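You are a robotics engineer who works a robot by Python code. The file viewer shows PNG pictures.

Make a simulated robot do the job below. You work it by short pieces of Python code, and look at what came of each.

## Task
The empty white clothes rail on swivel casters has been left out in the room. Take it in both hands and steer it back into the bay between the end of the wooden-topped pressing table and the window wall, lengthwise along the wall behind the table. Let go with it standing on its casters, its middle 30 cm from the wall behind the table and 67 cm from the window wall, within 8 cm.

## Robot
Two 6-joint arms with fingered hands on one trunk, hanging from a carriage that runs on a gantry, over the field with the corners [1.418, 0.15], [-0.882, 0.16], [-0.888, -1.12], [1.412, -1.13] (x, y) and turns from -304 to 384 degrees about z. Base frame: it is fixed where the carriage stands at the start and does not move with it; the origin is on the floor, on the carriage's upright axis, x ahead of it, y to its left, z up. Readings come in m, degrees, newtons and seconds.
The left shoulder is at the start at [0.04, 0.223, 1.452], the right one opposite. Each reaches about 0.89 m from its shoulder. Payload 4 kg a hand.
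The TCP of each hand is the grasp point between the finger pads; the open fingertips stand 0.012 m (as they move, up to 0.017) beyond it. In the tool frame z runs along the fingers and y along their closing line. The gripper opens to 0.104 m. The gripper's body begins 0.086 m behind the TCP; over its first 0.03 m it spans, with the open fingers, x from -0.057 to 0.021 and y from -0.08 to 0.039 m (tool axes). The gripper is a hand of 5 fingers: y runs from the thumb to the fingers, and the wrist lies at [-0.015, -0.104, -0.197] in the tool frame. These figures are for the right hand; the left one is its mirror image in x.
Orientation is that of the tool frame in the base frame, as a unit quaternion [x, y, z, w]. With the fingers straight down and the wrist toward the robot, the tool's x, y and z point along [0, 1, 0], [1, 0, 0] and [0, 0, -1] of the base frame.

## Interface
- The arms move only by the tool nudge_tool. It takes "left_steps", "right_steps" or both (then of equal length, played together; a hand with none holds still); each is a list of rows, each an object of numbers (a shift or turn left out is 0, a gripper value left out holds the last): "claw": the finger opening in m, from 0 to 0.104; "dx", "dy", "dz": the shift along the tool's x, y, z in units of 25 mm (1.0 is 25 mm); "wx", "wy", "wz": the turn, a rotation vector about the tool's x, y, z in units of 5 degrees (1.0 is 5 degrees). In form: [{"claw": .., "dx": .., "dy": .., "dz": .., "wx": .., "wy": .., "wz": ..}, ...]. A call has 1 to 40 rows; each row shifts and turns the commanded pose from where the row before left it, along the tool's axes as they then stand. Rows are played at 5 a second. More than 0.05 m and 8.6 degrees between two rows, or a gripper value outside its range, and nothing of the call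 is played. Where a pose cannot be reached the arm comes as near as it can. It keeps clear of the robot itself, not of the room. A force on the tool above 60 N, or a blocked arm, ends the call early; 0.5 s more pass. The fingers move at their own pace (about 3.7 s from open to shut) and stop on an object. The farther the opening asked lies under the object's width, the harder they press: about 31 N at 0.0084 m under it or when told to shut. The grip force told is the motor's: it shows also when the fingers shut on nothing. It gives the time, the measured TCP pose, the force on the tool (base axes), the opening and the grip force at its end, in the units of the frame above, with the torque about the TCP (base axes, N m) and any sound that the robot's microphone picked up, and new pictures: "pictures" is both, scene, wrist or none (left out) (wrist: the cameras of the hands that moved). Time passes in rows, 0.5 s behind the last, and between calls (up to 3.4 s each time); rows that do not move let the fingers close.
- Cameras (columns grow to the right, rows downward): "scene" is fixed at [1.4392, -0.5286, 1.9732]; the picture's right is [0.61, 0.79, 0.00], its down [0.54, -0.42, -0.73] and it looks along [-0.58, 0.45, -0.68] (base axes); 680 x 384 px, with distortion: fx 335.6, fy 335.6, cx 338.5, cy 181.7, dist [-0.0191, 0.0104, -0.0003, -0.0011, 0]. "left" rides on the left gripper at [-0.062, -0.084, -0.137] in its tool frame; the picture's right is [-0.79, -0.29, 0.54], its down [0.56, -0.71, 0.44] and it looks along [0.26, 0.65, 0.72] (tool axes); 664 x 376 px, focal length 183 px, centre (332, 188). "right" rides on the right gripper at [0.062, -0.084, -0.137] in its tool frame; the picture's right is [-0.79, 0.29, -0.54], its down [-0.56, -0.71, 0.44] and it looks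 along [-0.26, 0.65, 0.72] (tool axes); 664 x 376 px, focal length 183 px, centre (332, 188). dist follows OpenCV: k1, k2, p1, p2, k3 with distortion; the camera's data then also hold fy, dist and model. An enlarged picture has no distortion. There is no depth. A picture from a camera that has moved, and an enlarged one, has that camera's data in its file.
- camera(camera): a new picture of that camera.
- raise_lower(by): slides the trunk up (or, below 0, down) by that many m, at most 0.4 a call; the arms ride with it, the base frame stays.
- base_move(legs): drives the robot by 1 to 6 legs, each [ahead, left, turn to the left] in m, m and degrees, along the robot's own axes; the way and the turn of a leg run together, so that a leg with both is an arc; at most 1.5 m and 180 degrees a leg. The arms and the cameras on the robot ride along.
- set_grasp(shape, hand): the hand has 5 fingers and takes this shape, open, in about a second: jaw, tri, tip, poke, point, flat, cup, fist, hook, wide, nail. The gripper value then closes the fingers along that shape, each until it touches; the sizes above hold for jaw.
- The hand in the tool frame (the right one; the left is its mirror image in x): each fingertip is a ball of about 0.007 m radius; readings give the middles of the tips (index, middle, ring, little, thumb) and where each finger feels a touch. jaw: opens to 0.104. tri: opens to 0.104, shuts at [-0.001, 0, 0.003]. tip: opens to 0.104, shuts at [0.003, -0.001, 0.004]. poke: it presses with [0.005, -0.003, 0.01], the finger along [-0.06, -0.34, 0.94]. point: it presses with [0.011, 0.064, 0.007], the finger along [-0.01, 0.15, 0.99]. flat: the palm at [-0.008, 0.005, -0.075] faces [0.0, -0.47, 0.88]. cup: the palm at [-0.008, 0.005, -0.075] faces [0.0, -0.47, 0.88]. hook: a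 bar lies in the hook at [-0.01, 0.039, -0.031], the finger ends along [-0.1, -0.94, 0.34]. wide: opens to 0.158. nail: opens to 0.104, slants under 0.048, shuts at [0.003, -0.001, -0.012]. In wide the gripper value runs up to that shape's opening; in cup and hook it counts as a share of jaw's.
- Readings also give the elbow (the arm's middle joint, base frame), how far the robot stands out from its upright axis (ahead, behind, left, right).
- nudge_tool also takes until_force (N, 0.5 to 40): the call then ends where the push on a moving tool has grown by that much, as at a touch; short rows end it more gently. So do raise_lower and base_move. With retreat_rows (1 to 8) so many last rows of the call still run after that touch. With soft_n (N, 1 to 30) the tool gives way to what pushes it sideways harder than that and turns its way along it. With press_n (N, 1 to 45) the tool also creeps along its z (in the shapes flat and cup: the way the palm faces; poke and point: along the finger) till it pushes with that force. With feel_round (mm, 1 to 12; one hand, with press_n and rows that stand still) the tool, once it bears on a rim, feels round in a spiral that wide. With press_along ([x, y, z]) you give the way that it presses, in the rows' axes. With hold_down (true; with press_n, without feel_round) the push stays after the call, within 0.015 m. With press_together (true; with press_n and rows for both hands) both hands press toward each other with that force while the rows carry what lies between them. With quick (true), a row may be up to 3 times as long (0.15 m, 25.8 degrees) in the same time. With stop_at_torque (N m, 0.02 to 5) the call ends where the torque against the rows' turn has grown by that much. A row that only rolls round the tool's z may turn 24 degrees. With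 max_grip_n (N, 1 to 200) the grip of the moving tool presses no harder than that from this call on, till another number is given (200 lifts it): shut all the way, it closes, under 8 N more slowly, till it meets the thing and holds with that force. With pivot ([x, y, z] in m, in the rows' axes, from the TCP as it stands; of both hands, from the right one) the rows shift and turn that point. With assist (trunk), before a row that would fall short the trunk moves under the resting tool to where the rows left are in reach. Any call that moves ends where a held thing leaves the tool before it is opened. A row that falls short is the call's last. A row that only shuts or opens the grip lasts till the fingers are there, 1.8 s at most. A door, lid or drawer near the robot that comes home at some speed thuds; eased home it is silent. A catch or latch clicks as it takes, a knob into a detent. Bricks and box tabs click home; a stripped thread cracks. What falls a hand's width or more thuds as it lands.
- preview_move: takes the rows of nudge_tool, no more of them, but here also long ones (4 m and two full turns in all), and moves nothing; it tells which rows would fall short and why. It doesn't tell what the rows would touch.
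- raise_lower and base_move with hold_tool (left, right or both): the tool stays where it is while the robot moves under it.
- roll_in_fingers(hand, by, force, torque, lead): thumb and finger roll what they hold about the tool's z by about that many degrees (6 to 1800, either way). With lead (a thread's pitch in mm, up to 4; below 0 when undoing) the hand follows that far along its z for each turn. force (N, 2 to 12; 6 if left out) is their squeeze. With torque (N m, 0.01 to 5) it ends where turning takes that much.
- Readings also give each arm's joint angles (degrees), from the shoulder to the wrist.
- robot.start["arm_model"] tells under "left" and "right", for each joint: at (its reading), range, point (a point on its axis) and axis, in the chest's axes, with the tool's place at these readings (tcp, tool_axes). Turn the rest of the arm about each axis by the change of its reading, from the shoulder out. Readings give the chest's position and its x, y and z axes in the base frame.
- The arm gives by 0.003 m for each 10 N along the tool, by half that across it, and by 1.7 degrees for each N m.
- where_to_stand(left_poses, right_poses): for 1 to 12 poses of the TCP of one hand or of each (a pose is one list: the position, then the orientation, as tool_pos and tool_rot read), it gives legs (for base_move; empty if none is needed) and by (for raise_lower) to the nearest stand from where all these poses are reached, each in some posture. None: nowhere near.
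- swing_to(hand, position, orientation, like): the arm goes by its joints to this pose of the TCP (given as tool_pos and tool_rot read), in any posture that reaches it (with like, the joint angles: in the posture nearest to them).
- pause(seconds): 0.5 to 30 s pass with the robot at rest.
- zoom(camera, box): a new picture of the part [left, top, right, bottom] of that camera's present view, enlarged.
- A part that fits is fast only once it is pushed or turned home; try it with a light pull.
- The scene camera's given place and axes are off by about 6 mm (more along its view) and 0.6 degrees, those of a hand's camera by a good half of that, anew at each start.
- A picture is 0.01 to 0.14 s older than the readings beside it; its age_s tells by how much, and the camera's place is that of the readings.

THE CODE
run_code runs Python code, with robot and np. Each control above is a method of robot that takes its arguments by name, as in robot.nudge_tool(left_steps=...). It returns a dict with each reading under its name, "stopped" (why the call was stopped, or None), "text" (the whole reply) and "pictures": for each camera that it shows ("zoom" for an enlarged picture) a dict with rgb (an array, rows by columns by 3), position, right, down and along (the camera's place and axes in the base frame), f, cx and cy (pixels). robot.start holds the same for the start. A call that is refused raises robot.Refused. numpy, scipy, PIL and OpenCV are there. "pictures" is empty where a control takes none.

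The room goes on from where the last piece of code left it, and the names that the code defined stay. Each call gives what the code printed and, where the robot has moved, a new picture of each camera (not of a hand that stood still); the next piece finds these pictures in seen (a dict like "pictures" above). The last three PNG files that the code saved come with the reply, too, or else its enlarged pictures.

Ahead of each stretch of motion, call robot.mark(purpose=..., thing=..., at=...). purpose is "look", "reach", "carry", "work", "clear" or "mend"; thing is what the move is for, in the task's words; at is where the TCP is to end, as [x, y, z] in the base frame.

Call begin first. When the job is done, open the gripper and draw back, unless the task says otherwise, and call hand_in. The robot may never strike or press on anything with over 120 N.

Request:
begin()

```text
The code runs in /workdir/runs/start0.
time: 0.0
left_tool_pos: [0.4713, 0.2857, 0.8824]
left_tool_rot: [0.707, 0.707, -0.001, 0.001]
left_force: [0.2, 0.2, 0.2]
left_ft_torque: [0.02, 0.02, -0.02]
left_finger_gap: 0.1038
left_gripper_force: 0.2
left_shape: jaw
left_fingertips: [[-0.0113, 0.0575, 0.0032], [0.01, 0.0593, 0.0038], [0.0313, 0.0596, 0.0002], [0.0547, 0.0553, -0.0177], [0.0, -0.0589, 0.0018]]
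left_joint angles: [-2.2, 2.3, 0.0, 92.7, 2.2, -53.5, 0.2]
left_elbow: [0.0566, 0.2377, 1.1039]
right_tool_pos: [0.6112, -0.1138, 0.867]
right_tool_rot: [0.707, 0.707, 0.001, 0.0]
right_force: [-0.3, 0.0, -0.7]
right_ft_torque: [-0.02, -0.01, -0.01]
right_finger_gap: 0.1038
right_gripper_force: 0.1
right_shape: jaw
right_fingertips: [[0.0107, 0.058, 0.0027], [-0.01, 0.0587, 0.0045], [-0.0312, 0.0586, 0.0], [-0.0553, 0.055, -0.0186], [0.0008, -0.0591, 0.0022]]
right_joint angles: [25.7, -15.5, 0.0, 47.1, -25.2, -38.1, 17.2]
right_elbow: [0.2116, -0.1291, 1.1641]
trunk travel left (down, up): [-0.785, 0.015]
robot x, y, heading: [-0.0003, 0.0018, 0.0]
stands out: [0.688, 0.094, 0.347, 0.291]
chest position: [-0.0004, 0.0002, 1.4514]
chest axes: [[1.0, 0.0, 0.0], [0.0, 1.0, 0.0], [0.0, 0.0, 1.0]]
at 0 s; pictures: scene, right, left
```

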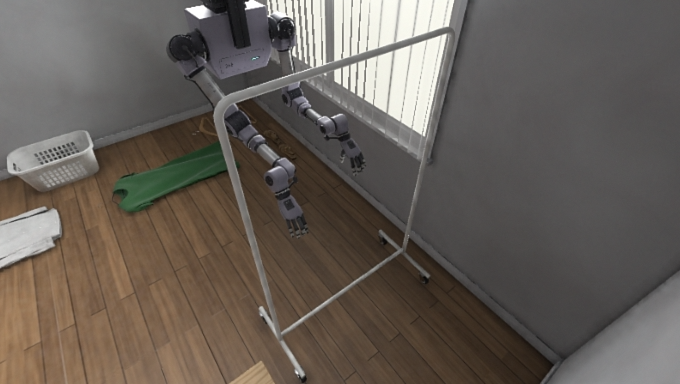

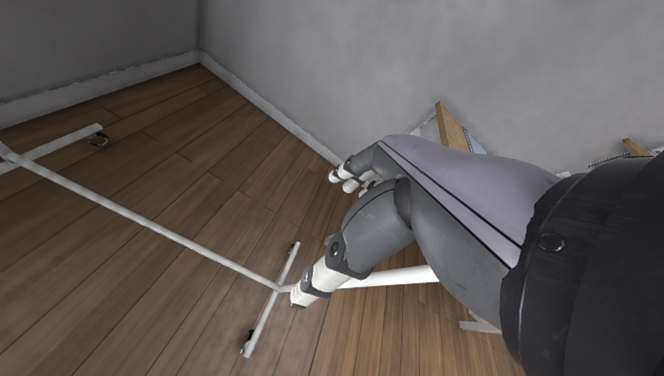

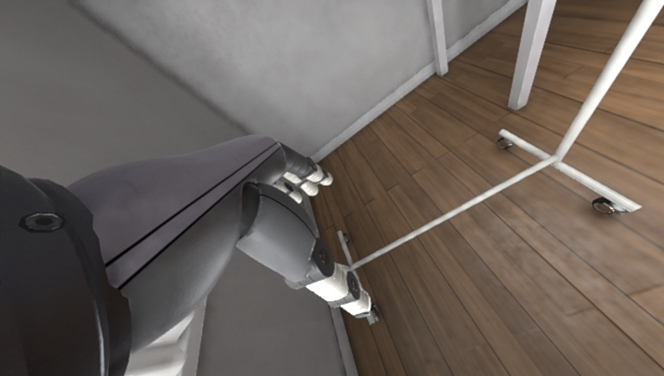

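```python
import numpy as np, cv2, json
from PIL import Image
S=robot.start
for k,v in S.items():
    if k not in('pictures','text'): print(k, v)
for c,p in S['pictures'].items():
    print(c,{k:(v if k!='rgb' else v.shape) for k,v in p.items()})
    Image.fromarray(p['rgb']).resize((p['rgb'].shape[1]*2,p['rgb'].shape[0]*2),Image.LANCZOS).save(f'{c}0.png')
import os; print(os.getcwd(), os.listdir('.'))
```

```text
stopped None
time 0.0
left_tool_pos [0.4713, 0.2857, 0.8824]
left_tool_rot [0.707, 0.707, -0.001, 0.001]
left_force [0.2, 0.2, 0.2]
left_ft_torque [0.02, 0.02, -0.02]
left_finger_gap 0.1038
left_gripper_force 0.2
left_shape jaw
left_fingertips [[-0.0113, 0.0575, 0.0032], [0.01, 0.0593, 0.0038], [0.0313, 0.0596, 0.0002], [0.0547, 0.0553, -0.0177], [0.0, -0.0589, 0.0018]]
left_joint angles [-2.2, 2.3, 0.0, 92.7, 2.2, -53.5, 0.2]
left_elbow [0.0566, 0.2377, 1.1039]
right_tool_pos [0.6112, -0.1138, 0.867]
right_tool_rot [0.707, 0.707, 0.001, 0.0]
right_force [-0.3, 0.0, -0.7]
right_ft_torque [-0.02, -0.01, -0.01]
right_finger_gap 0.1038
right_gripper_force 0.1
right_shape jaw
right_fingertips [[0.0107, 0.058, 0.0027], [-0.01, 0.0587, 0.0045], [-0.0312, 0.0586, 0.0], [-0.0553, 0.055, -0.0186], [0.0008, -0.0591, 0.0022]]
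right_joint angles [25.7, -15.5, 0.0, 47.1, -25.2, -38.1, 17.2]
right_elbow [0.2116, -0.1291, 1.1641]
trunk travel left (down, up) [-0.785, 0.015]
robot x, y, heading [-0.0003, 0.0018, 0.0]
stands out [0.688, 0.094, 0.347, 0.291]
chest position [-0.0004, 0.0002, 1.4514]
chest axes [[1.0, 0.0, 0.0], [0.0, 1.0, 0.0], [0.0, 0.0, 1.0]]
arm_model {'left': {'at': [-2.23, 2.26, 0.0, 92.73, 2.16, -53.49, 0.16], 'range': [[-66.0, 170.0], [-23.0, 147.0], [0.0, 0.0], [2.0, 144.0], [-164.0, 164.0], [-115.0, 115.0], [-172.0, 172.0]], 'point': [[0.04, 0.1524, 0.0], [0.04, 0.223, 0.0], [0.036, 0.2271, -0.1031], [0.0568, 0.2366, -0.3448], [0.1559, 0.2376, -0.3742], [0.3661, 0.2998, -0.3722], [0.3992, 0.2998, -0.4161]], 'axis': [[0.0, -1.0, 0.0], [0.9992, 0.0, -0.039], [0.0, 0.0, 0.0], [-0.0015, -0.9992, -0.0395], [-1.0, 0.0019, -0.0087], [-0.0019, -1.0, -0.0018], [-0.6019, -0.0003, 0.7986]], 'slides': [False, False, False, False, False, False, False], 'tcp': [0.4705, 0.2848, -0.5695], 'tool_axes': [[-0.0004, 1.0, 0.0], [1.0, 0.0004, 0.0001], [0.0001, 0.0, -1.0]]}, 'right': {'at': [25.67, -15.55, 0.0, 47.06, -25.23, -38.07, 17.22], 'range': [[-66.0, 170.0], [-23.0, 147.0], [0.0, 0.0], [2.0, 144.0], [-164.0, 164.0], [-115.0, 115.0], [-172.0, 172.0]], 'point': [[0.04, -0.1523, 0.0], [0.04, -0.223, 0.0], [0.0831, -0.1953, -0.0896], [0.2109, -0.1307, -0.2857], [0.2949, -0.1068, -0.341], [0.508, -0.1282, -0.3874], [0.5411, -0.1282, -0.4314]], 'axis': [[0.0, -1.0, 0.0], [-0.9013, 0.0, -0.4332], [0.0, 0.0, 0.0], [0.1161, -0.9634, -0.2416], [0.9441, 0.1826, -0.2743], [0.2365, -0.9551, 0.1783], [0.6018, 0.0, -0.7986]], 'slides': [False, False, False, False, False, False, False], 'tcp': [0.6124, -0.1132, -0.5847], 'tool_axes': [[-0.0001, 1.0, -0.0001], [1.0, 0.0001, 0.0], [0.0, -0.0001, -1.0]]}}
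scene {'position': array([ 1.4392, -0.5286,  1.9732]), 'right': array([0.6106, 0.7919, 0.    ]), 'down': array([ 0.5412, -0.4173, -0.73  ]), 'along': array([-0.5781,  0.4457, -0.6835]), 'f': 335.6, 'cx': 338.5, 'cy': 181.7, 'fy': 335.6, 'dist': array([-0.0191,  0.0104, -0.0003, -0.0011,  0.    ]), 'model': 'radial', 'age_s': 0.041, 'rgb': (384, 680, 3)}
right {'position': array([ 0.5269, -0.0521,  1.0037]), 'right': array([ 0.287 , -0.7892,  0.5429]), 'down': array([-0.7059, -0.5574, -0.437 ]), 'along': array([ 0.6475, -0.2579, -0.7171]), 'f': 183.4, 'cx': 332.0, 'cy': 188.0, 'age_s': 0.046, 'rgb': (376, 664, 3)}
left {'position': array([0.3874, 0.2231, 1.0182]), 'right': array([-0.2876, -0.7892, -0.5425]), 'down': array([-0.7063,  0.5574, -0.4365]), 'along': array([ 0.6469,  0.2576, -0.7177]), 'f': 183.4, 'cx': 332.0, 'cy': 188.0, 'age_s': 0.04, 'rgb': (376, 664, 3)}
/workdir/runs/start0 ['now.json', '.link', 'left0.png', '.new', '.mark', '.shown', 'right0.png', 'scene0.png', 'printed.txt', 'pics']
at 0 s; pictures: scene0.png, right0.png, left0.png
```

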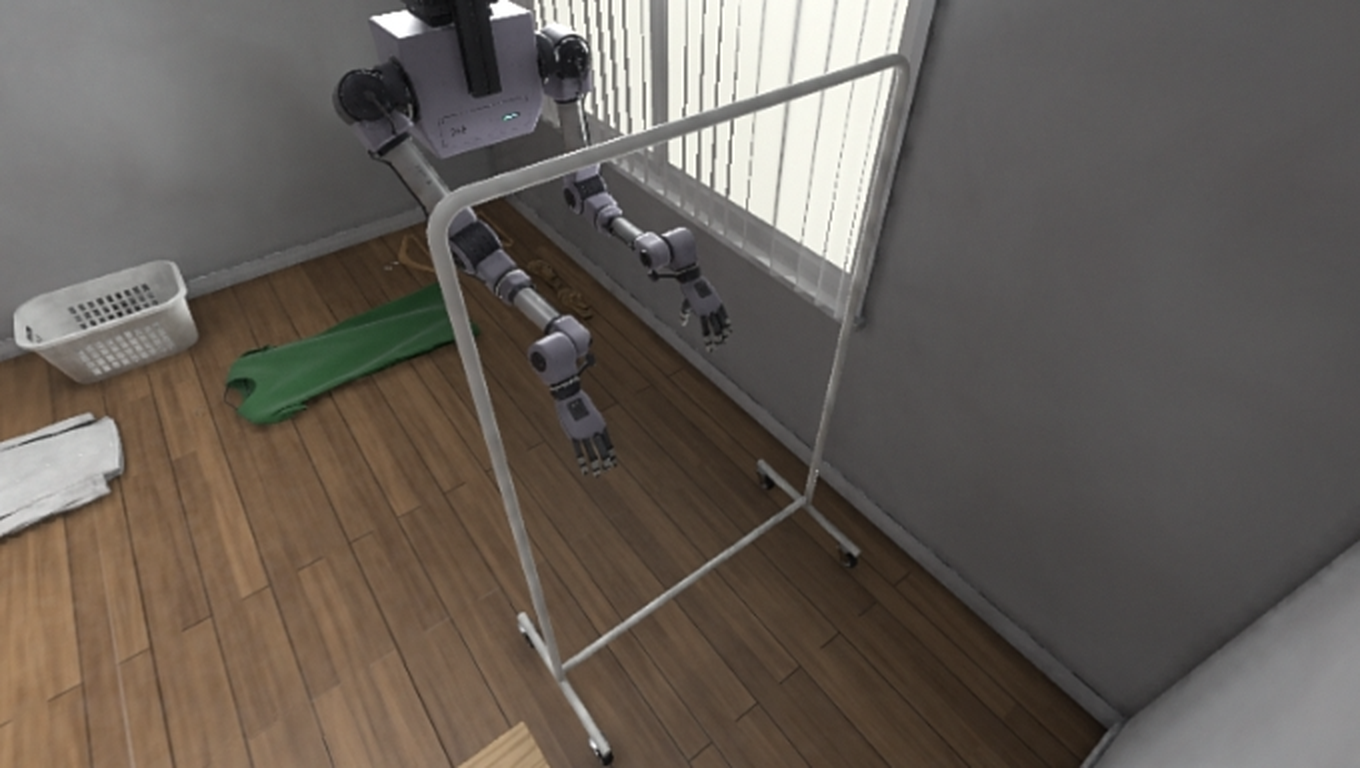

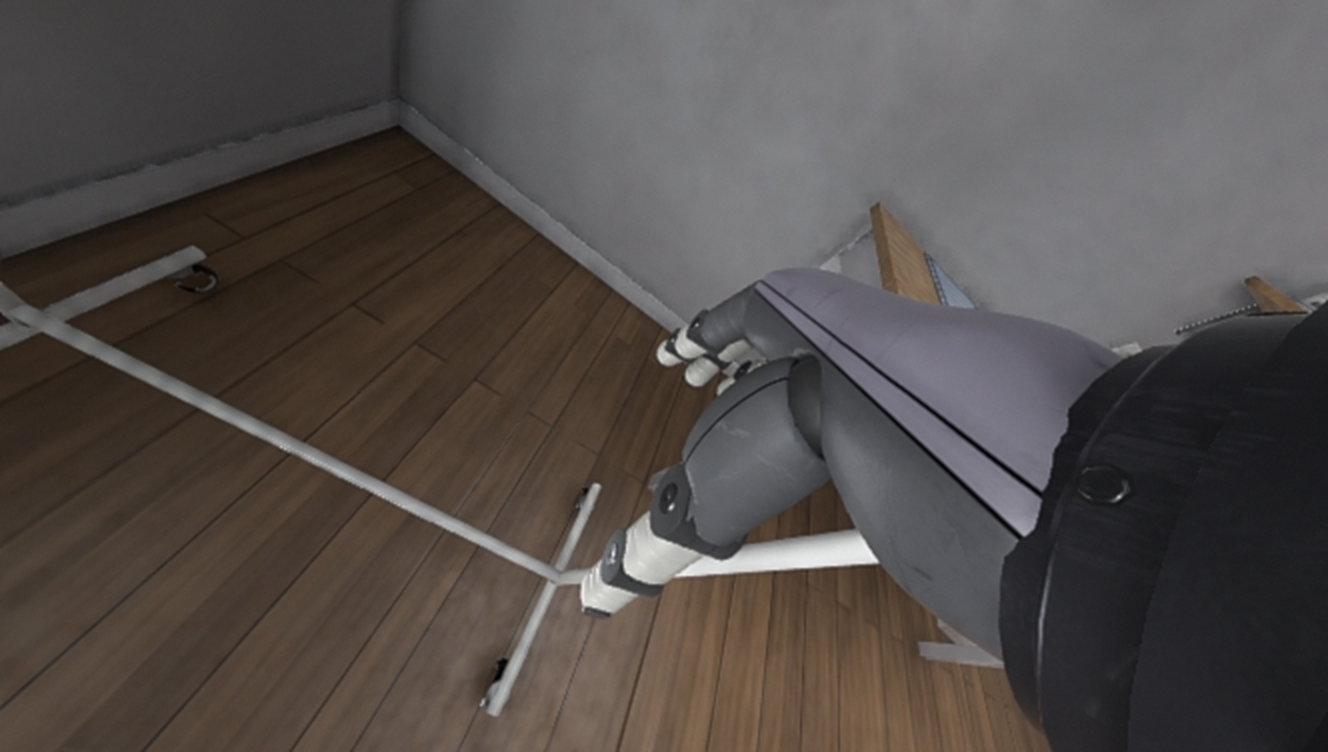

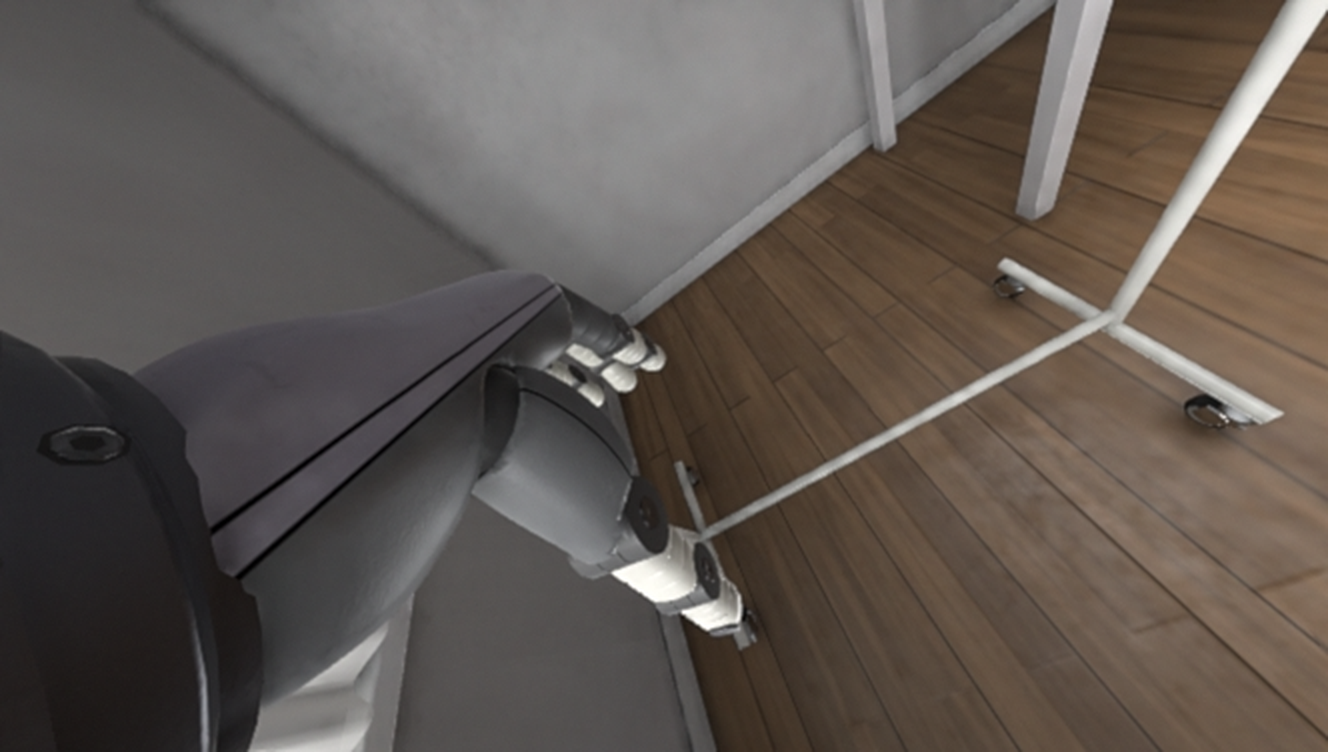

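```python
def ray(p,u,v):
    f=p['f']; fy=p.get('fy',f)
    if p.get('dist') is not None:
        K=np.array([[f,0,p['cx']],[0,fy,p['cy']],[0,0,1.]])
        x,y=cv2.undistortPoints(np.array([[[u,v]]],float),K,np.array(p['dist'],float))[0,0]
    else: x,y=(u-p['cx'])/f,(v-p['cy'])/fy
    d=np.array(p['right'])*x+np.array(p['down'])*y+np.array(p['along'])
    return np.array(p['position']),d/np.linalg.norm(d)
def onz(p,u,v,z=0):
    o,d=ray(p,u,v); return o+d*(z-o[2])/d[2]
def proj(p,X):
    X=np.atleast_2d(np.array(X,float))-np.array(p['position'])
    c=np.stack([X@np.array(p['right']),X@np.array(p['down']),X@np.array(p['along'])],1)
    f=p['f']; fy=p.get('fy',f)
    K=np.array([[f,0,p['cx']],[0,fy,p['cy']],[0,0,1.]])
    d=np.array(p['dist'],float) if p.get('dist') is not None else np.zeros(5)
    return cv2.projectPoints(c,np.zeros(3),np.zeros(3),K,d)[0][:,0]
def tri(*rs):
    A=np.zeros((3,3));b=np.zeros(3)
    for o,d in rs:
        M=np.eye(3)-np.outer(d,d);A+=M;b+=M@o
    X=np.linalg.solve(A,b)
    return X,[round(float(np.linalg.norm(np.cross(X-o,d))),4) for o,d in rs]
Z={}
def zm(name,cam,box):
    r=robot.zoom(camera=cam,box=box); p=r['pictures']['zoom']; Z[name]=p
    Image.fromarray(p['rgb']).save(name+'.png'); print(name,p['rgb'].shape,p['f'],p['cx'],p['cy'])
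np.set_printoptions(precision=4,suppress=True)
zm('s_footR','scene',[220,284,340,384])
zm('s_footL','scene',[350,205,470,305])
zm('s_corner','scene',[480,284,600,384])
```

```text
s_footR (385, 680, 3) 1276.4 563.3 -389.9
s_footL (385, 680, 3) 1282.9 64.8 -89.3
s_corner (385, 680, 3) 1269.9 -430.4 -389.6
at 0 s; pictures: s_footR.png, s_footL.png, s_corner.png
```

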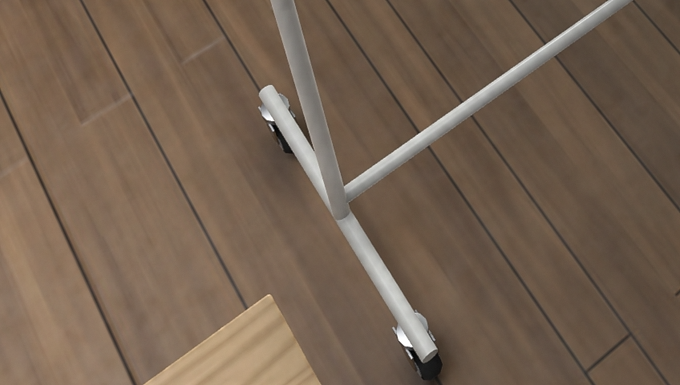

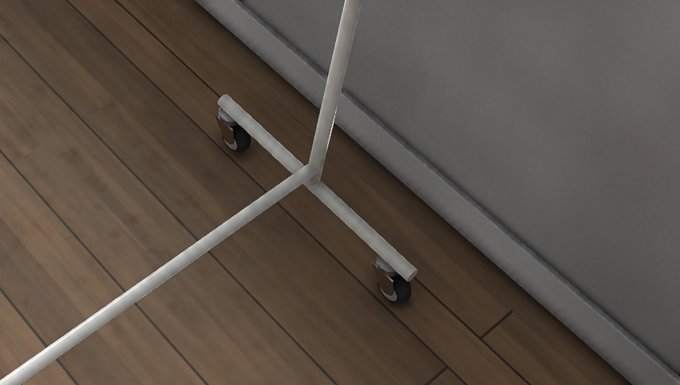

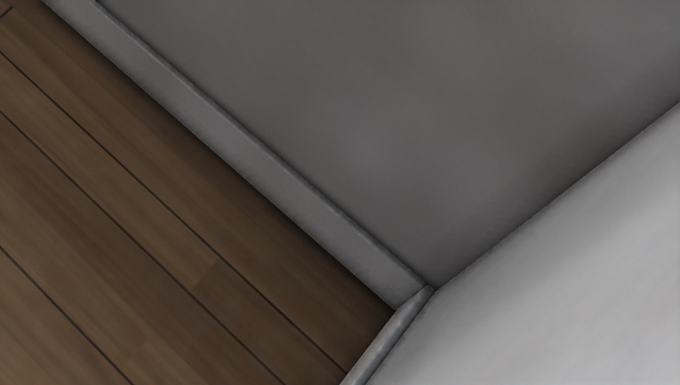

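```python
P=S['pictures']; sc,R,L=P['scene'],P['right'],P['left']
h=lambda p,u,v: ray(p,(u+.5)/2-.5,(v+.5)/2-.5)
print('junction R',tri(ray(Z['s_footR'],341,212),h(R,556,580),h(L,1112,322)))
print('junction L',tri(ray(Z['s_footL'],313,180),h(R,28,322),h(L,703,535)))
print('R front end',tri(ray(Z['s_footR'],430,355),h(R,596,486),h(L,1002,264)))
print('R rear end',tri(ray(Z['s_footR'],267,92),h(R,493,712),h(L,1275,415)))
print('L front end',tri(ray(Z['s_footL'],411,274),h(R,200,253),h(L,679,463)))
print('L rear end',tri(ray(Z['s_footL'],223,100),h(L,745,645)))
print('corner floor',tri(ray(Z['s_corner'],396,311),h(R,398,126)), onz(Z['s_corner'],396,311), onz(R,199,63))
print('corner skirt top',tri(ray(Z['s_corner'],434,289),h(R,398,97)))
print('window wall floor', onz(Z['s_corner'],45,0),onz(Z['s_corner'],220,158), onz(Z['s_footL'],196,0), onz(Z['s_footL'],635,384), onz(sc,254,100),onz(R,0,129))
print('back wall floor',[onz(R,u/2,v/2) for u,v in[(398,126),(540,233),(672,335)]],[onz(L,u/2,v/2) for u,v in[(640,322),(790,209),(870,146),(1050,10)]])
print('table legs',onz(L,1032/2,220/2),onz(L,884/2,152/2))
for z in (0.7,0.75,0.8,0.85,0.9,0.95): print(z,onz(Z['s_footR'],270,295,z),onz(Z['s_footR'],321,384,z),onz(Z['s_footR'],145,384,z),onz(R,440,101,z))
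zm('s_topR','scene',[190,60,310,160])
zm('s_topL','scene',[380,10,500,110])
zm('s_mid','scene',[200,120,440,260])
```

```text
junction R (array([ 0.6631, -0.323 ,  0.1077]), [0.005, 0.0039, 0.002])
junction L (array([0.672 , 0.606 , 0.1238]), [0.0039, 0.0048, 0.005])
R front end (array([ 0.8922, -0.3208,  0.0992]), [0.007, 0.0046, 0.0036])
R rear end (array([ 0.4381, -0.3208,  0.105 ]), [0.0054, 0.0072, 0.0024])
L front end (array([0.8951, 0.6074, 0.1094]), [0.0026, 0.0026, 0.0024])
L rear end (array([0.4398, 0.6113, 0.1035]), [0.0013, 0.0013])
corner floor (array([1.652 , 0.7958, 0.0094]), [0.0026, 0.0026]) [1.6532 0.799  0.    ] [1.6634 0.8051 0.    ]
corner skirt top (array([1.6601, 0.8041, 0.0994]), [0.0027, 0.0027])
window wall floor [1.0402 0.8068 0.    ] [1.376  0.7984 0.    ] [0.1548 0.8086 0.    ] [1.2175 0.8045 0.    ] [-1.9328  0.8291  0.    ] [0.7554 0.8169 0.    ]
back wall floor [array([1.6634, 0.8051, 0.    ]), array([1.6617, 0.2588, 0.    ]), array([ 1.6472, -0.3775,  0.    ])] [array([1.6557, 0.5974, 0.    ]), array([ 1.6429, -0.1627,  0.    ]), array([ 1.6498, -0.5047,  0.    ]), array([ 1.6395, -1.1246,  0.    ])]
table legs [ 1.0106 -0.5065  0.    ] [ 1.575  -0.5061  0.    ]
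0.7 [ 0.9324 -0.4815  0.7   ] [ 1.0255 -0.4807  0.7   ] [ 0.9303 -0.6042  0.7   ] [ 2.3663 -0.7842  0.7   ]
0.75 [ 0.9523 -0.4833  0.75  ] [ 1.0418 -0.4826  0.75  ] [ 0.9503 -0.6012  0.75  ] [ 2.0635 -0.6636  0.75  ]
0.8 [ 0.9722 -0.4852  0.8   ] [ 1.058  -0.4845  0.8   ] [ 0.9703 -0.5982  0.8   ] [ 1.7607 -0.5431  0.8   ]
0.85 [ 0.9921 -0.487   0.85  ] [ 1.0743 -0.4864  0.85  ] [ 0.9903 -0.5953  0.85  ] [ 1.4578 -0.4226  0.85  ]
0.9 [ 1.012  -0.4889  0.9   ] [ 1.0905 -0.4882  0.9   ] [ 1.0103 -0.5923  0.9   ] [ 1.155  -0.3021  0.9   ]
0.95 [ 1.0319 -0.4907  0.95  ] [ 1.1068 -0.4901  0.95  ] [ 1.0303 -0.5893  0.95  ] [ 0.8521 -0.1815  0.95  ]
s_topR (385, 680, 3) 1286.3 680.1 468.0
s_topL (385, 680, 3) 1276.4 -49.1 658.0
s_mid (385, 680, 3) 920.1 390.6 169.4
at 0 s; pictures: s_topR.png, s_topL.png, s_mid.png
```

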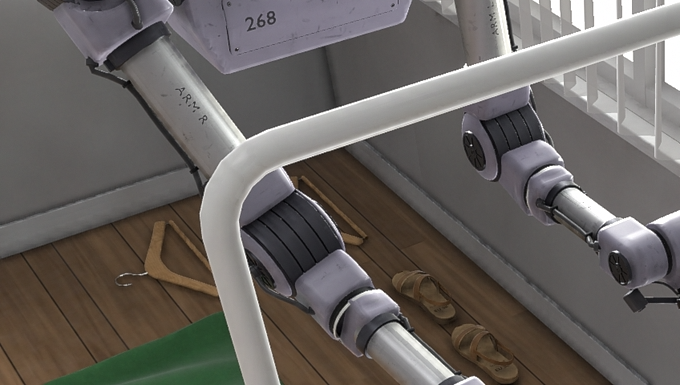

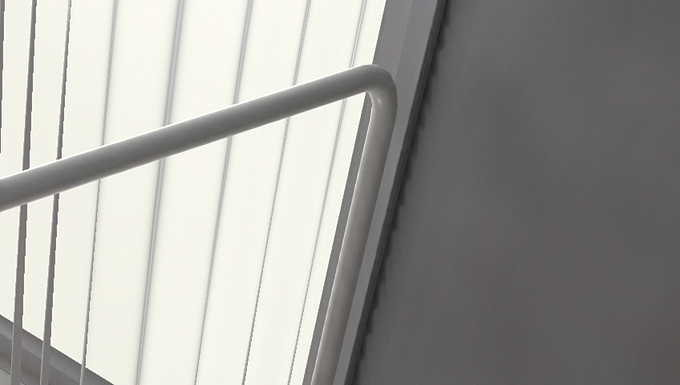

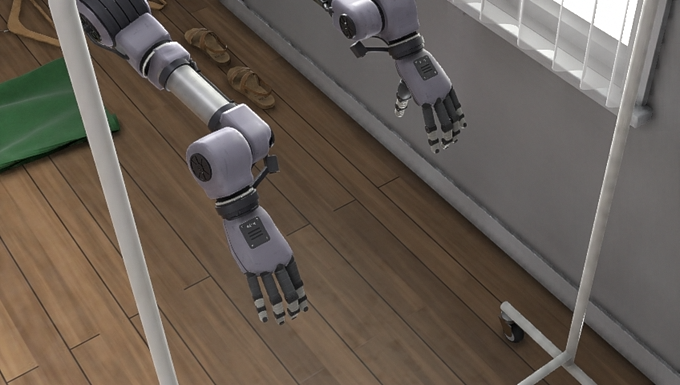

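```python
def onx(p,u,v,x):
    o,d=ray(p,u,v); return o+d*(x-o[0])/d[0]
def ony(p,u,v,y):
    o,d=ray(p,u,v); return o+d*(y-o[1])/d[1]
for n,pts in dict(s_topR=[(400,107),(600,43),(260,384),(221,230)],s_topL=[(0,194),(340,84),(322,384),(378,130)],s_mid=[(62,0),(115,200),(164,384),(649,0),(606,200),(574,340)]).items():
    for u,v in pts: print(n,u,v,onx(Z[n],u,v,0.666))
zm('c1','scene',[250,298,284,332])
zm('c2','scene',[283,354,317,384])
zm('c3','left',[570,180,650,230])
```

```text
s_topR 400 107 [ 0.666  -0.1788  1.5444]
s_topR 600 43 [ 0.666  -0.0089  1.543 ]
s_topR 260 384 [ 0.666  -0.3247  1.3684]
s_topR 221 230 [ 0.666  -0.3213  1.5   ]
s_topL 0 194 [0.666  0.1175 1.5429]
s_topL 340 84 [0.666  0.536  1.5409]
s_topL 322 384 [0.666  0.6168 1.185 ]
s_topL 378 130 [0.666  0.6141 1.4796]
s_mid 62 0 [ 0.666  -0.3217  1.4993]
s_mid 115 200 [ 0.666  -0.3261  1.2366]
s_mid 164 384 [ 0.666  -0.3317  0.8771]
s_mid 649 0 [0.666  0.6091 1.1346]
s_mid 606 200 [0.666  0.6154 0.6613]
s_mid 574 340 [0.666  0.6141 0.195 ]
c1 (385, 680, 3) 3758.9 1143.0 -1306.3
c2 (385, 680, 3) 4236.8 827.5 -2185.6
c3 (376, 664, 3) 1379.1 -1758.6 60.2
at 0 s; pictures: c1.png, c2.png, c3.png
```

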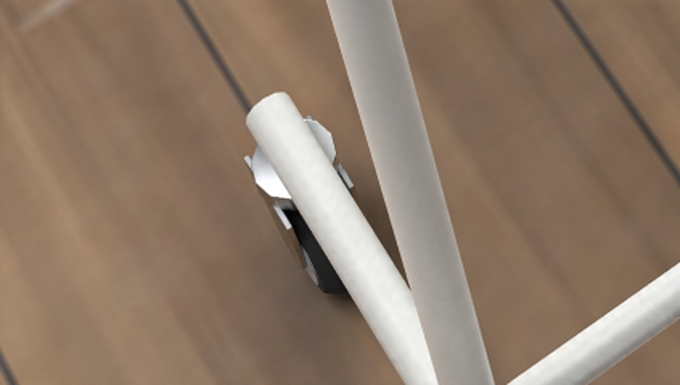

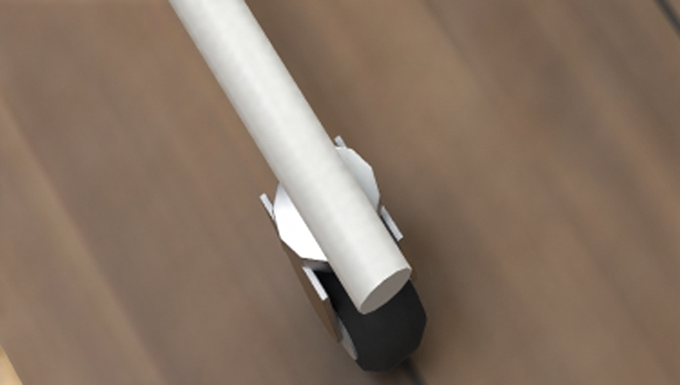

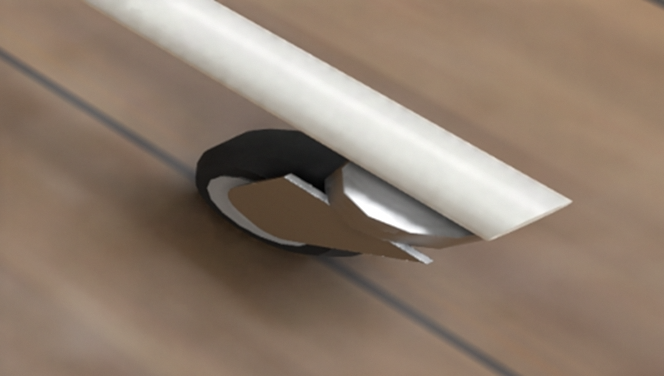

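```python
from scipy.spatial.transform import Rotation as Rot
from scipy.optimize import least_squares
AM=S['arm_model']
def fk(side,q,full=False):
    m=AM[side]; Rm=np.eye(3); t=np.zeros(3); pts=[]
    for i in range(7):
        p=np.array(m['point'][i]); a=np.array(m['axis'][i],float)
        pts.append(Rm@p+t)
        if np.linalg.norm(a)<.5: continue
        Ri=Rot.from_rotvec(a/np.linalg.norm(a)*np.radians(q[i]-m['at'][i])).as_matrix()
        t=t+Rm@(p-Ri@p); Rm=Rm@Ri
    pos=Rm@np.array(m['tcp'])+t; Rt=Rm@np.array(m['tool_axes']).T
    return (pos,Rt,np.array(pts)) if full else (pos,Rt)
idx=[0,1,3,4,5,6]
def ik(side,pos,Rt,q0):
    rg=np.array(AM[side]['range'])[idx]
    def f(x):
        q=np.zeros(7);q[idx]=x;p,Rr=fk(side,q)
        return np.r_[(p-pos),0.3*Rot.from_matrix(Rr@Rt.T).as_rotvec()]
    r=least_squares(f,np.clip(np.array(q0,float)[idx],rg[:,0]+.01,rg[:,1]-.01),bounds=(rg[:,0],rg[:,1]))
    q=np.zeros(7);q[idx]=r.x; return q,np.linalg.norm(r.fun)
def Rgrip(side,psi):
    s=1 if side=='right' else -1; a=np.radians(psi)*s
    z=np.array([np.cos(a),np.sin(a),0]); x=np.array([0,0,s*1.]); return np.stack([x,np.cross(z,x),z],1)
rng=np.random.default_rng(0)
for X in (0.666,0.56):
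  for zz in (1.0,1.12):
    for psi in (0,20,40,60):
        sols=[]
        for k in range(8):
            q,e=ik('right',np.array([X,-0.467,zz-1.4514]),Rgrip('right',psi),[20,20,0,60,rng.uniform(-150,150),rng.uniform(-80,80),rng.uniform(-150,150)])
            if e<1e-3 and not any(np.abs(q-s).max()<2 for s in sols): sols.append(q)
        print(X,zz,psi,[list(np.round(s[idx]).astype(int).tolist()) for s in sols])
```

```text
0.666 1.0 0 [[29, 17, 20, -135, -41, -110], [24, 11, 49, 74, 33, 32]]
0.666 1.0 20 [[27, 14, 33, 21, 29, 84]]
0.666 1.0 40 []
0.666 1.0 60 []
0.666 1.12 0 [[15, 22, 83, 123, 35, -14], [17, 18, 59, -96, -30, -154]]
0.666 1.12 20 [[13, 32, 79, 137, 12, -16], [14, 32, 61, -138, -11, -101]]
0.666 1.12 40 [[18, 37, 67, 128, -17, -4], [20, 26, 50, -27, 26, 139]]
0.666 1.12 60 [[43, 37, 24, 126, -58, -17]]
0.56 1.0 0 [[1, 17, 80, 94, 35, 16], [3, 19, 54, -116, -38, -125]]
0.56 1.0 20 [[-1, 21, 74, 59, 19, 55], [2, 30, 56, -149, -28, -87]]
0.56 1.0 40 [[8, 24, 44, -10, 40, 121]]
0.56 1.0 60 []
0.56 1.12 0 [[-5, 30, 104, 128, 45, -11], [-3, 22, 82, -83, -35, -161]]
0.56 1.12 20 [[-9, 42, 101, 130, 24, 2], [-7, 38, 79, -107, -19, -122]]
0.56 1.12 40 [[-5, 34, 80, 0, 16, 123]]
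0.56 1.12 60 [[7, 49, 66, 150, -42, -13], [8, 37, 52, -31, 50, 152]]
at 0 s; pictures: none, as the robot has not moved
```

```python
print('sill', ony(sc,431,163,0.81), ony(sc,420,160,0.75), ony(sc,420,160,0.78))
print('left cam blinds', [ony(L,u/2,v/2,y) for (u,v) in [(412,597),(398,750),(370,750)] for y in (0.81,0.76)])
ZG=1.07; PSI=5
Q0={s:np.array(S[s+'_joint angles']) for s in('left','right')}
seed={'right':[0,20,0,85,100,35,10],'left':[0,20,0,85,100,35,10]}
QP={}
for s,sg in(('right',-1),('left',1)):
    for sd in ([0,20,0,85,100,35,10],[0,20,0,85,-100,35,-10]):
        q,e=ik(s,np.array([0.57,sg*0.467,ZG-1.4514]),Rgrip(s,PSI),sd); print(s,q.round(1),e)
        if e<1e-3 and s not in QP and q[5]>0: QP[s]=q
for s in QP:
    print(s)
    for t in np.linspace(0,1,11):
        q=Q0[s]+(QP[s]-Q0[s])*t; p,Rt,pts=fk(s,q,True); off=np.array([0,0.143,1.4514])
        m=1 if s=='right' else -1
        box=np.array([[m*a,b,c] for a in(-.061,.024) for b in(-.068,.074) for c in(-.129,.011)])@Rt.T+p+off
        print(round(t,1),p+off,box.min(0),box.max(0))
```

```text
sill [0.5836 0.81   0.7222] [0.5465 0.75   0.7507] [0.5256 0.78   0.722 ]
left cam blinds [array([0.6039, 0.81  , 0.704 ]), array([0.5855, 0.76  , 0.7308]), array([0.4442, 0.81  , 0.6953]), array([0.4394, 0.76  , 0.7228]), array([0.4507, 0.81  , 0.7253]), array([0.4453, 0.76  , 0.7502])]
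right [ -2.9  26.5   0.   93.8 117.1  33.7  -0.8] 1.4353776657925924e-09
right [  -1.    23.7    0.    69.9 -101.9  -30.1 -138.9] 5.136983751839891e-09
left [ -2.9  26.5   0.   93.8 117.1  33.7  -0.8] 1.4592126392807608e-09
left [  -1.    23.7    0.    69.9 -101.9  -30.1 -138.9] 5.174392374183915e-09
right
0.0 [0.6128 0.0291 0.8671] [ 0.5447 -0.0319  0.856 ] [0.6868 0.0532 0.9962]
0.1 [0.6235 0.0072 0.8664] [ 0.5363 -0.0814  0.8371] [0.6997 0.0386 1.0048]
0.2 [ 0.6347 -0.0207  0.8777] [ 0.5276 -0.1322  0.8316] [0.7111 0.0186 1.0197]
0.3 [ 0.6437 -0.055   0.8989] [ 0.5186 -0.1834  0.8383] [ 0.7177 -0.0076  1.0382]
0.4 [ 0.6482 -0.0947  0.9271] [ 0.5093 -0.2336  0.8552] [ 0.7171 -0.0395  1.0575]
0.5 [ 0.6468 -0.1379  0.959 ] [ 0.4994 -0.2807  0.8796] [ 0.7081 -0.076   1.0752]
0.6 [ 0.6393 -0.1824  0.9912] [ 0.4886 -0.323   0.9085] [ 0.6914 -0.1151  1.0893]
0.7 [ 0.6263 -0.2257  1.0206] [ 0.4769 -0.3584  0.9386] [ 0.6685 -0.1548  1.0985]
0.8 [ 0.6094 -0.2653  1.0446] [ 0.4642 -0.3854  0.9669] [ 0.642  -0.1929  1.1021]
0.9 [ 0.5902 -0.2988  1.0614] [ 0.4506 -0.4025  0.9909] [ 0.6144 -0.2272  1.1003]
1.0 [ 0.57  -0.324  1.07 ] [ 0.4356 -0.409   1.009 ] [ 0.5874 -0.2553  1.094 ]
left
0.0 [0.4707 0.428  0.8819] [0.4026 0.404  0.8709] [0.5447 0.4892 1.0109]
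0.1 [0.4991 0.4138 0.8959] [0.4122 0.387  0.8653] [0.5741 0.4956 1.0367]
0.2 [0.5243 0.4057 0.9181] [0.4207 0.3739 0.8698] [0.5988 0.5084 1.0637]
0.3 [0.5458 0.4058 0.9462] [0.4279 0.367  0.8829] [0.618  0.5274 1.0894]
0.4 [0.5632 0.415  0.9772] [0.4338 0.3683 0.9024] [0.6314 0.5517 1.1111]
0.5 [0.5761 0.4336 1.0077] [0.4381 0.3787 0.9256] [0.6389 0.5796 1.1267]
0.6 [0.5844 0.4607 1.035 ] [0.4408 0.3984 0.9499] [0.6403 0.609  1.135 ]
0.7 [0.588  0.4945 1.0563] [0.4419 0.4266 0.9724] [0.6358 0.6376 1.1352]
0.8 [0.5868 0.5327 1.0697] [0.4414 0.4614 0.9907] [0.6253 0.6629 1.1276]
0.9 [0.5807 0.5722 1.0743] [0.4393 0.5006 1.0033] [0.6091 0.6826 1.1133]
1.0 [0.57 0.61 1.07] [0.4356 0.5413 1.009 ] [0.5874 0.695  1.094 ]
at 0 s; pictures: none, as the robot has not moved
```

```python
def rows_from(poses,claw=None):
    rows=[]
    for (p0,R0),(p1,R1) in zip(poses[:-1],poses[1:]):
        d=R0.T@(p1-p0)/0.025; w=np.degrees(Rot.from_matrix(R0.T@R1).as_rotvec())/5
        r=dict(dx=d[0],dy=d[1],dz=d[2],wx=w[0],wy=w[1],wz=w[2]); r={k:float(v) for k,v in r.items()}
        if claw is not None: r['claw']=claw
        rows.append(r)
    return rows
N=26
ts=np.linspace(0,1,N+1); ts=0.5*ts+0.5*(3*ts**2-2*ts**3)
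ROWS={}
for s in('left','right'):
    poses=[];dmin=9
    for t in ts:
        tt=np.full(7,t)
        if s=='right': tt[0]=1-(1-t)**1.4; tt[3]=1-(1-t)**1.4
        q=Q0[s]+(QP[s]-Q0[s])*tt; p,Rt=fk(s,q); Rt=Rot.from_matrix(Rt).as_matrix(); poses.append((p,Rt))
        m=1 if s=='right' else -1
        box=np.array([[m*a,b,c] for a in np.linspace(-.061,.024,4) for b in np.linspace(-.068,.074,6) for c in np.linspace(-.129,.011,6)])@Rt.T+p+np.array([0,0.143,1.4514])
        dmin=min(dmin,np.hypot(box[:,0]-.666,box[:,1]-(-.324 if s=='right' else .61)).min())
    ROWS[s]=rows_from(poses)
    print(s,dmin,max(np.linalg.norm([r['wx'],r['wy'],r['wz']])*5 for r in ROWS[s]))
print(robot.preview_move(left_steps=ROWS['left'],right_steps=ROWS['right'])['text'])
```

```text
left 0.03822427299447158 5.973821210614428
right 0.02581571902797435 6.059513590090412
every row is in reach
left fingertips at the last pose, as now bent (base frame): [[0.578, 0.524, 1.082], [0.579, 0.525, 1.061], [0.575, 0.526, 1.04], [0.557, 0.523, 1.016], [0.567, 0.408, 1.071]]
right fingertips at the last pose, as now bent (base frame): [[0.578, -0.524, 1.081], [0.579, -0.525, 1.06], [0.575, -0.525, 1.039], [0.557, -0.523, 1.015], [0.567, -0.407, 1.07]]
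at 0 s; pictures: scene
```

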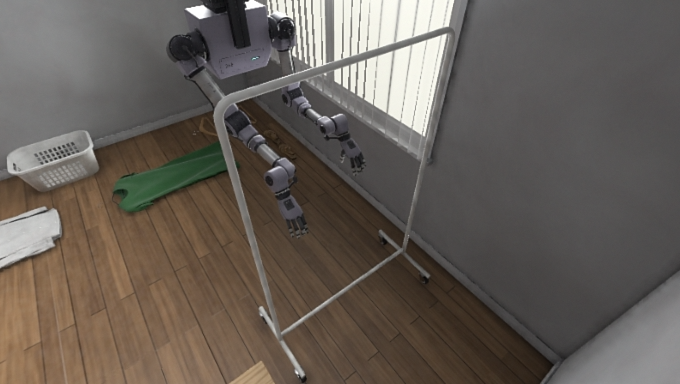

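```python
def plan(XP,lead,Qs,basey):
    out={}
    for s,sg in(('left',1),('right',-1)):
        qp,e=ik(s,np.array([XP,sg*0.475+0.143-basey,ZG-1.4514]),Rgrip(s,PSI),QP[s])
        poses=[];dmin=9
        for t in ts:
            tt=np.full(7,t)
            if s=='right': tt[0]=1-(1-t)**lead; tt[3]=1-(1-t)**(1+(lead-1)*0.3)
            q=Qs[s]+(qp-Qs[s])*tt; p,Rt=fk(s,q); Rt=Rot.from_matrix(Rt).as_matrix(); poses.append((p,Rt))
            m=-sg
            box=np.array([[m*a,b,c] for a in np.linspace(-.061,.024,4) for b in np.linspace(-.068,.074,6) for c in np.linspace(-.129,.011,6)])@Rt.T+p+np.array([0,basey,1.4514])
            dmin=min(dmin,np.hypot(box[:,0]-.666,box[:,1]-(-.324 if s=='right' else .61)).min())
        out[s]=rows_from(poses); print(s,XP,lead,round(dmin,3),qp.round(0), np.round(min(p[2] for p,_ in poses)+1.4514,3))
    return out
for XP in(0.56,0.54):
    for lead in(1,1.4,1.8): plan(XP,lead,Q0,0.143)
robot.mark(purpose='reach',thing='white clothes rail',at=[0.676,-0.324,1.07])
r=robot.base_move(legs=[[0,0.14,0]]); print(r['text'])
```

```text
left 0.56 1 0.044 [ -5.  28.   0.  95. 117.  34.   1.] 0.882
right 0.56 1 0.013 [ -5.  28.   0.  95. 117.  34.   1.] 0.865
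left 0.56 1.4 0.044 [ -5.  28.   0.  95. 117.  34.   1.] 0.882
right 0.56 1.4 0.035 [ -5.  28.   0.  95. 117.  34.   1.] 0.858
left 0.56 1.8 0.044 [ -5.  28.   0.  95. 117.  34.   1.] 0.882
right 0.56 1.8 0.049 [ -5.  28.   0.  95. 117.  34.   1.] 0.849
left 0.54 1 0.057 [ -8.  30.   0.  98. 117.  36.   2.] 0.882
right 0.54 1 0.024 [ -8.  30.   0.  98. 117.  36.   2.] 0.864
left 0.54 1.4 0.057 [ -8.  30.   0.  98. 117.  36.   2.] 0.882
right 0.54 1.4 0.05 [ -8.  30.   0.  98. 117.  36.   2.] 0.855
left 0.54 1.8 0.057 [ -8.  30.   0.  98. 117.  36.   2.] 0.882
right 0.54 1.8 0.067 [ -8.  30.   0.  98. 117.  36.   2.] 0.845
time: 1.6
left_tool_pos: [0.4705, 0.4241, 0.8822]
left_tool_rot: [0.707, 0.707, -0.001, 0.001]
left_force: [0.5, -0.5, 0.5]
left_ft_torque: [0.01, 0.03, 0.01]
left_finger_gap: 0.1038
left_gripper_force: 0.1
left_shape: jaw
left_fingertips: [[-0.0113, 0.0575, 0.0032], [0.01, 0.0593, 0.0038], [0.0313, 0.0596, 0.0002], [0.0547, 0.0553, -0.0177], [0.0, -0.0589, 0.0018]]
left_joint angles: [-2.2, 2.3, 0.0, 92.7, 2.2, -53.5, 0.2]
left_elbow: [0.0584, 0.3747, 1.1077]
right_tool_pos: [0.6121, 0.0257, 0.8673]
right_tool_rot: [0.707, 0.707, 0.001, 0.0]
right_force: [0.3, 0.5, 0.4]
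right_ft_torque: [0.03, 0.0, 0.02]
right_finger_gap: 0.1038
right_gripper_force: 0.0
right_shape: jaw
right_fingertips: [[0.0107, 0.058, 0.0027], [-0.01, 0.0587, 0.0045], [-0.0312, 0.0586, 0.0], [-0.0553, 0.055, -0.0186], [0.0008, -0.0591, 0.0022]]
right_joint angles: [25.7, -15.5, 0.0, 47.1, -25.2, -38.1, 17.2]
right_elbow: [0.2117, 0.0097, 1.1671]
trunk travel left (down, up): [-0.785, 0.015]
robot x, y, heading: [-0.0042, 0.1412, 0.1]
stands out: [0.688, 0.094, 0.347, 0.291]
chest position: [-0.0004, 0.139, 1.4524]
chest axes: [[1.0, 0.0001, 0.0], [-0.0001, 1.0, 0.0001], [0.0, -0.0001, 1.0]]
at 2 s; pictures: scene, right, left
```

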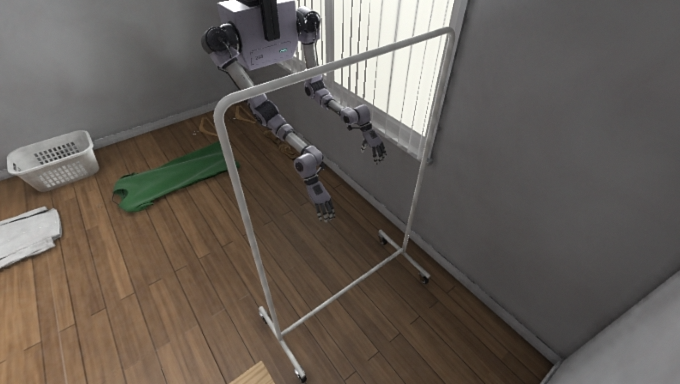

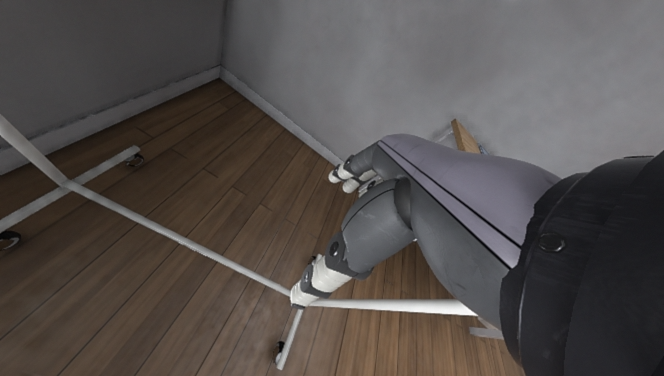

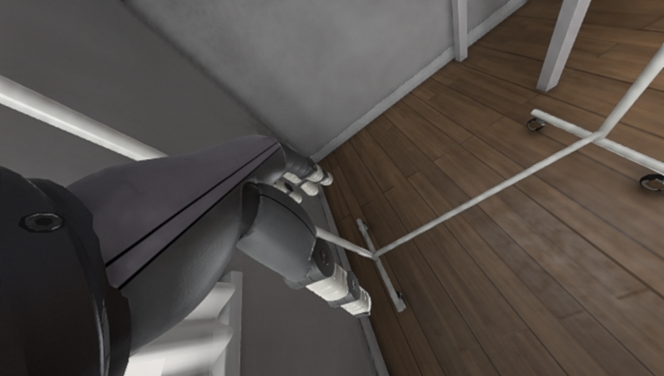

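```python
V1=dict(seen)
ROWS=plan(0.545,1.7,Q0,0.139)
print(robot.preview_move(left_steps=ROWS['left'],right_steps=ROWS['right'])['text'])
robot.mark(purpose='reach',thing='white clothes rail',at=[0.676,-0.324,1.07])
r=robot.nudge_tool(left_steps=ROWS['left'],right_steps=ROWS['right']); print(r['text'])
```

```text
left 0.545 1.7 0.054 [ -7.  30.   0.  97. 118.  35.   2.] 0.882
right 0.545 1.7 0.059 [ -7.  29.   0.  98. 117.  36.   1.] 0.849
every row is in reach
left fingertips at the last pose, as now bent (base frame): [[0.553, 0.676, 1.082], [0.554, 0.677, 1.061], [0.55, 0.677, 1.04], [0.532, 0.675, 1.016], [0.542, 0.559, 1.071]]
right fingertips at the last pose, as now bent (base frame): [[0.553, -0.388, 1.081], [0.554, -0.389, 1.06], [0.55, -0.39, 1.039], [0.532, -0.387, 1.015], [0.542, -0.272, 1.07]]
time: 7.2
left_tool_pos: [0.5456, 0.6182, 1.0699]
left_tool_rot: [0.03, 0.706, -0.032, 0.707]
left_force: [0.0, 0.0, -0.6]
left_ft_torque: [-0.01, 0.01, -0.01]
left_finger_gap: 0.1039
left_gripper_force: 0.1
left_shape: jaw
left_fingertips: [[-0.0113, 0.0575, 0.0032], [0.01, 0.0593, 0.0038], [0.0313, 0.0596, 0.0002], [0.0547, 0.0553, -0.0177], [0.0, -0.0589, 0.0018]]
left_joint angles: [-7.4, 29.5, 0.0, 96.8, 117.2, 35.3, 2.6]
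left_elbow: [0.0314, 0.5326, 1.1508]
right_tool_pos: [0.5461, -0.3299, 1.0703]
right_tool_rot: [0.708, 0.034, 0.704, -0.032]
right_force: [-0.4, 0.2, -0.1]
right_ft_torque: [-0.01, -0.01, -0.01]
right_finger_gap: 0.1038
right_gripper_force: 0.1
right_shape: jaw
right_fingertips: [[0.0107, 0.058, 0.0027], [-0.01, 0.0587, 0.0045], [-0.0312, 0.0586, 0.0], [-0.0553, 0.055, -0.0186], [0.0008, -0.0591, 0.0022]]
right_joint angles: [-7.5, 28.8, 0.0, 97.7, 118.0, 35.5, 0.7]
right_elbow: [0.0295, -0.2526, 1.1499]
left joints allow a turn about the tool's z of: [300.0, -30.0]
right joints allow a turn about the tool's z of: [30.0, -300.0]
trunk travel left (down, up): [-0.785, 0.015]
robot x, y, heading: [-0.0042, 0.1416, 0.1]
stands out: [0.564, 0.094, 0.557, 0.55]
chest position: [-0.0004, 0.1395, 1.4524]
chest axes: [[1.0, 0.0001, 0.0], [-0.0001, 1.0, 0.0001], [0.0, -0.0001, 1.0]]
at 7 s; pictures: scene, right, left
```

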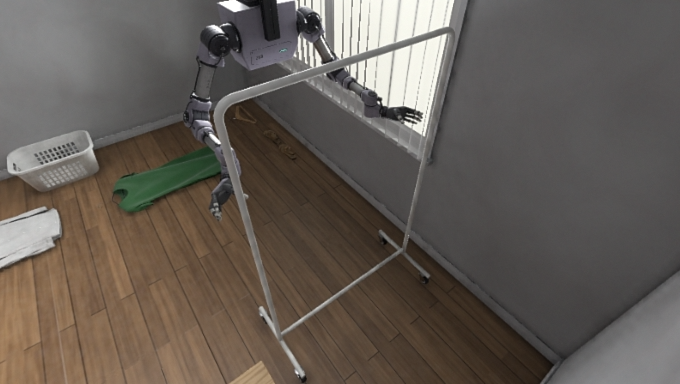

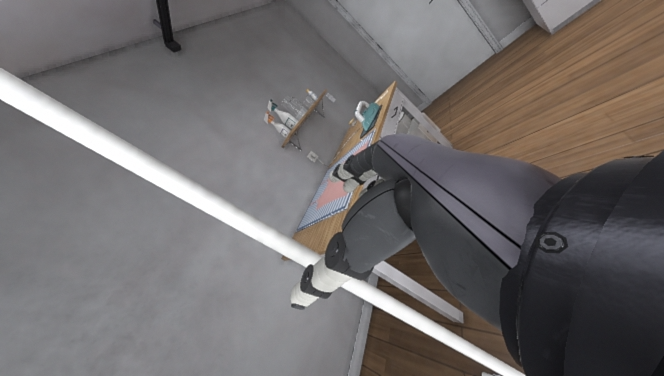

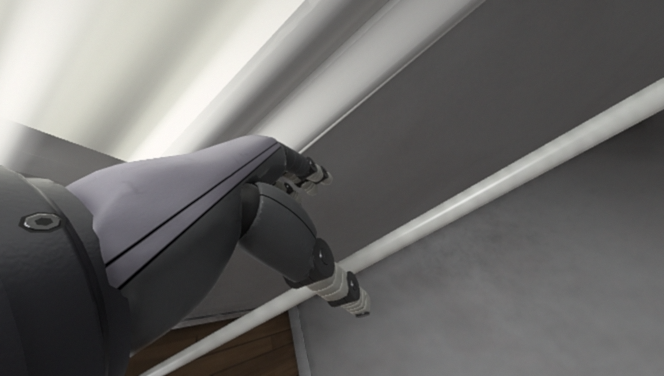

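```python
V2=dict(seen)
for u,v in[(10,90),(150,169),(280,244),(400,311),(500,368)]: print('R',onx(V2['right'],u,v,0.666))
for u,v in[(655,104),(520,173),(400,238),(260,315),(160,370)]: print('L',onx(V2['left'],u,v,0.666))
for u,v in[(5,91),(80,123),(145,154),(345,243)]: print('L1',ony(V1['left'],u,v,0.61))
for u,v in[(340,303),(400,305),(450,307)]: print('R1',ony(V1['right'],u,v,-0.324))
for u,v in[(655,76),(625,108)]: print('R1l',ony(V1['left'],u,v,-0.324))
for u,v in[(5,128),(40,161)]: print('L1r',ony(V1['right'],u,v,0.61))
```

```text
R [ 0.666  -0.3274  1.3877]
R [ 0.666  -0.3271  1.2562]
R [ 0.666  -0.3248  1.0788]
R [ 0.666  -0.3249  0.8337]
R [ 0.666  -0.3229  0.5135]
L [0.666  0.6046 1.3768]
L [0.666  0.6085 1.2571]
L [0.666  0.6092 1.1031]
L [0.666  0.6089 0.8278]
L [0.666  0.6084 0.5119]
L1 [0.6613 0.61   1.1054]
L1 [0.6639 0.61   1.0585]
L1 [0.661  0.61   0.9979]
L1 [0.6645 0.61   0.4264]
R1 [ 0.6639 -0.324   0.3869]
R1 [ 0.6634 -0.324   0.6446]
R1 [ 0.6626 -0.324   0.7672]
R1l [ 0.6544 -0.324   0.3642]
R1l [ 0.6609 -0.324   0.2521]
L1r [0.6705 0.61   0.3948]
L1r [0.6686 0.61   0.2654]
at 7 s; pictures: none, as the robot has not moved
```

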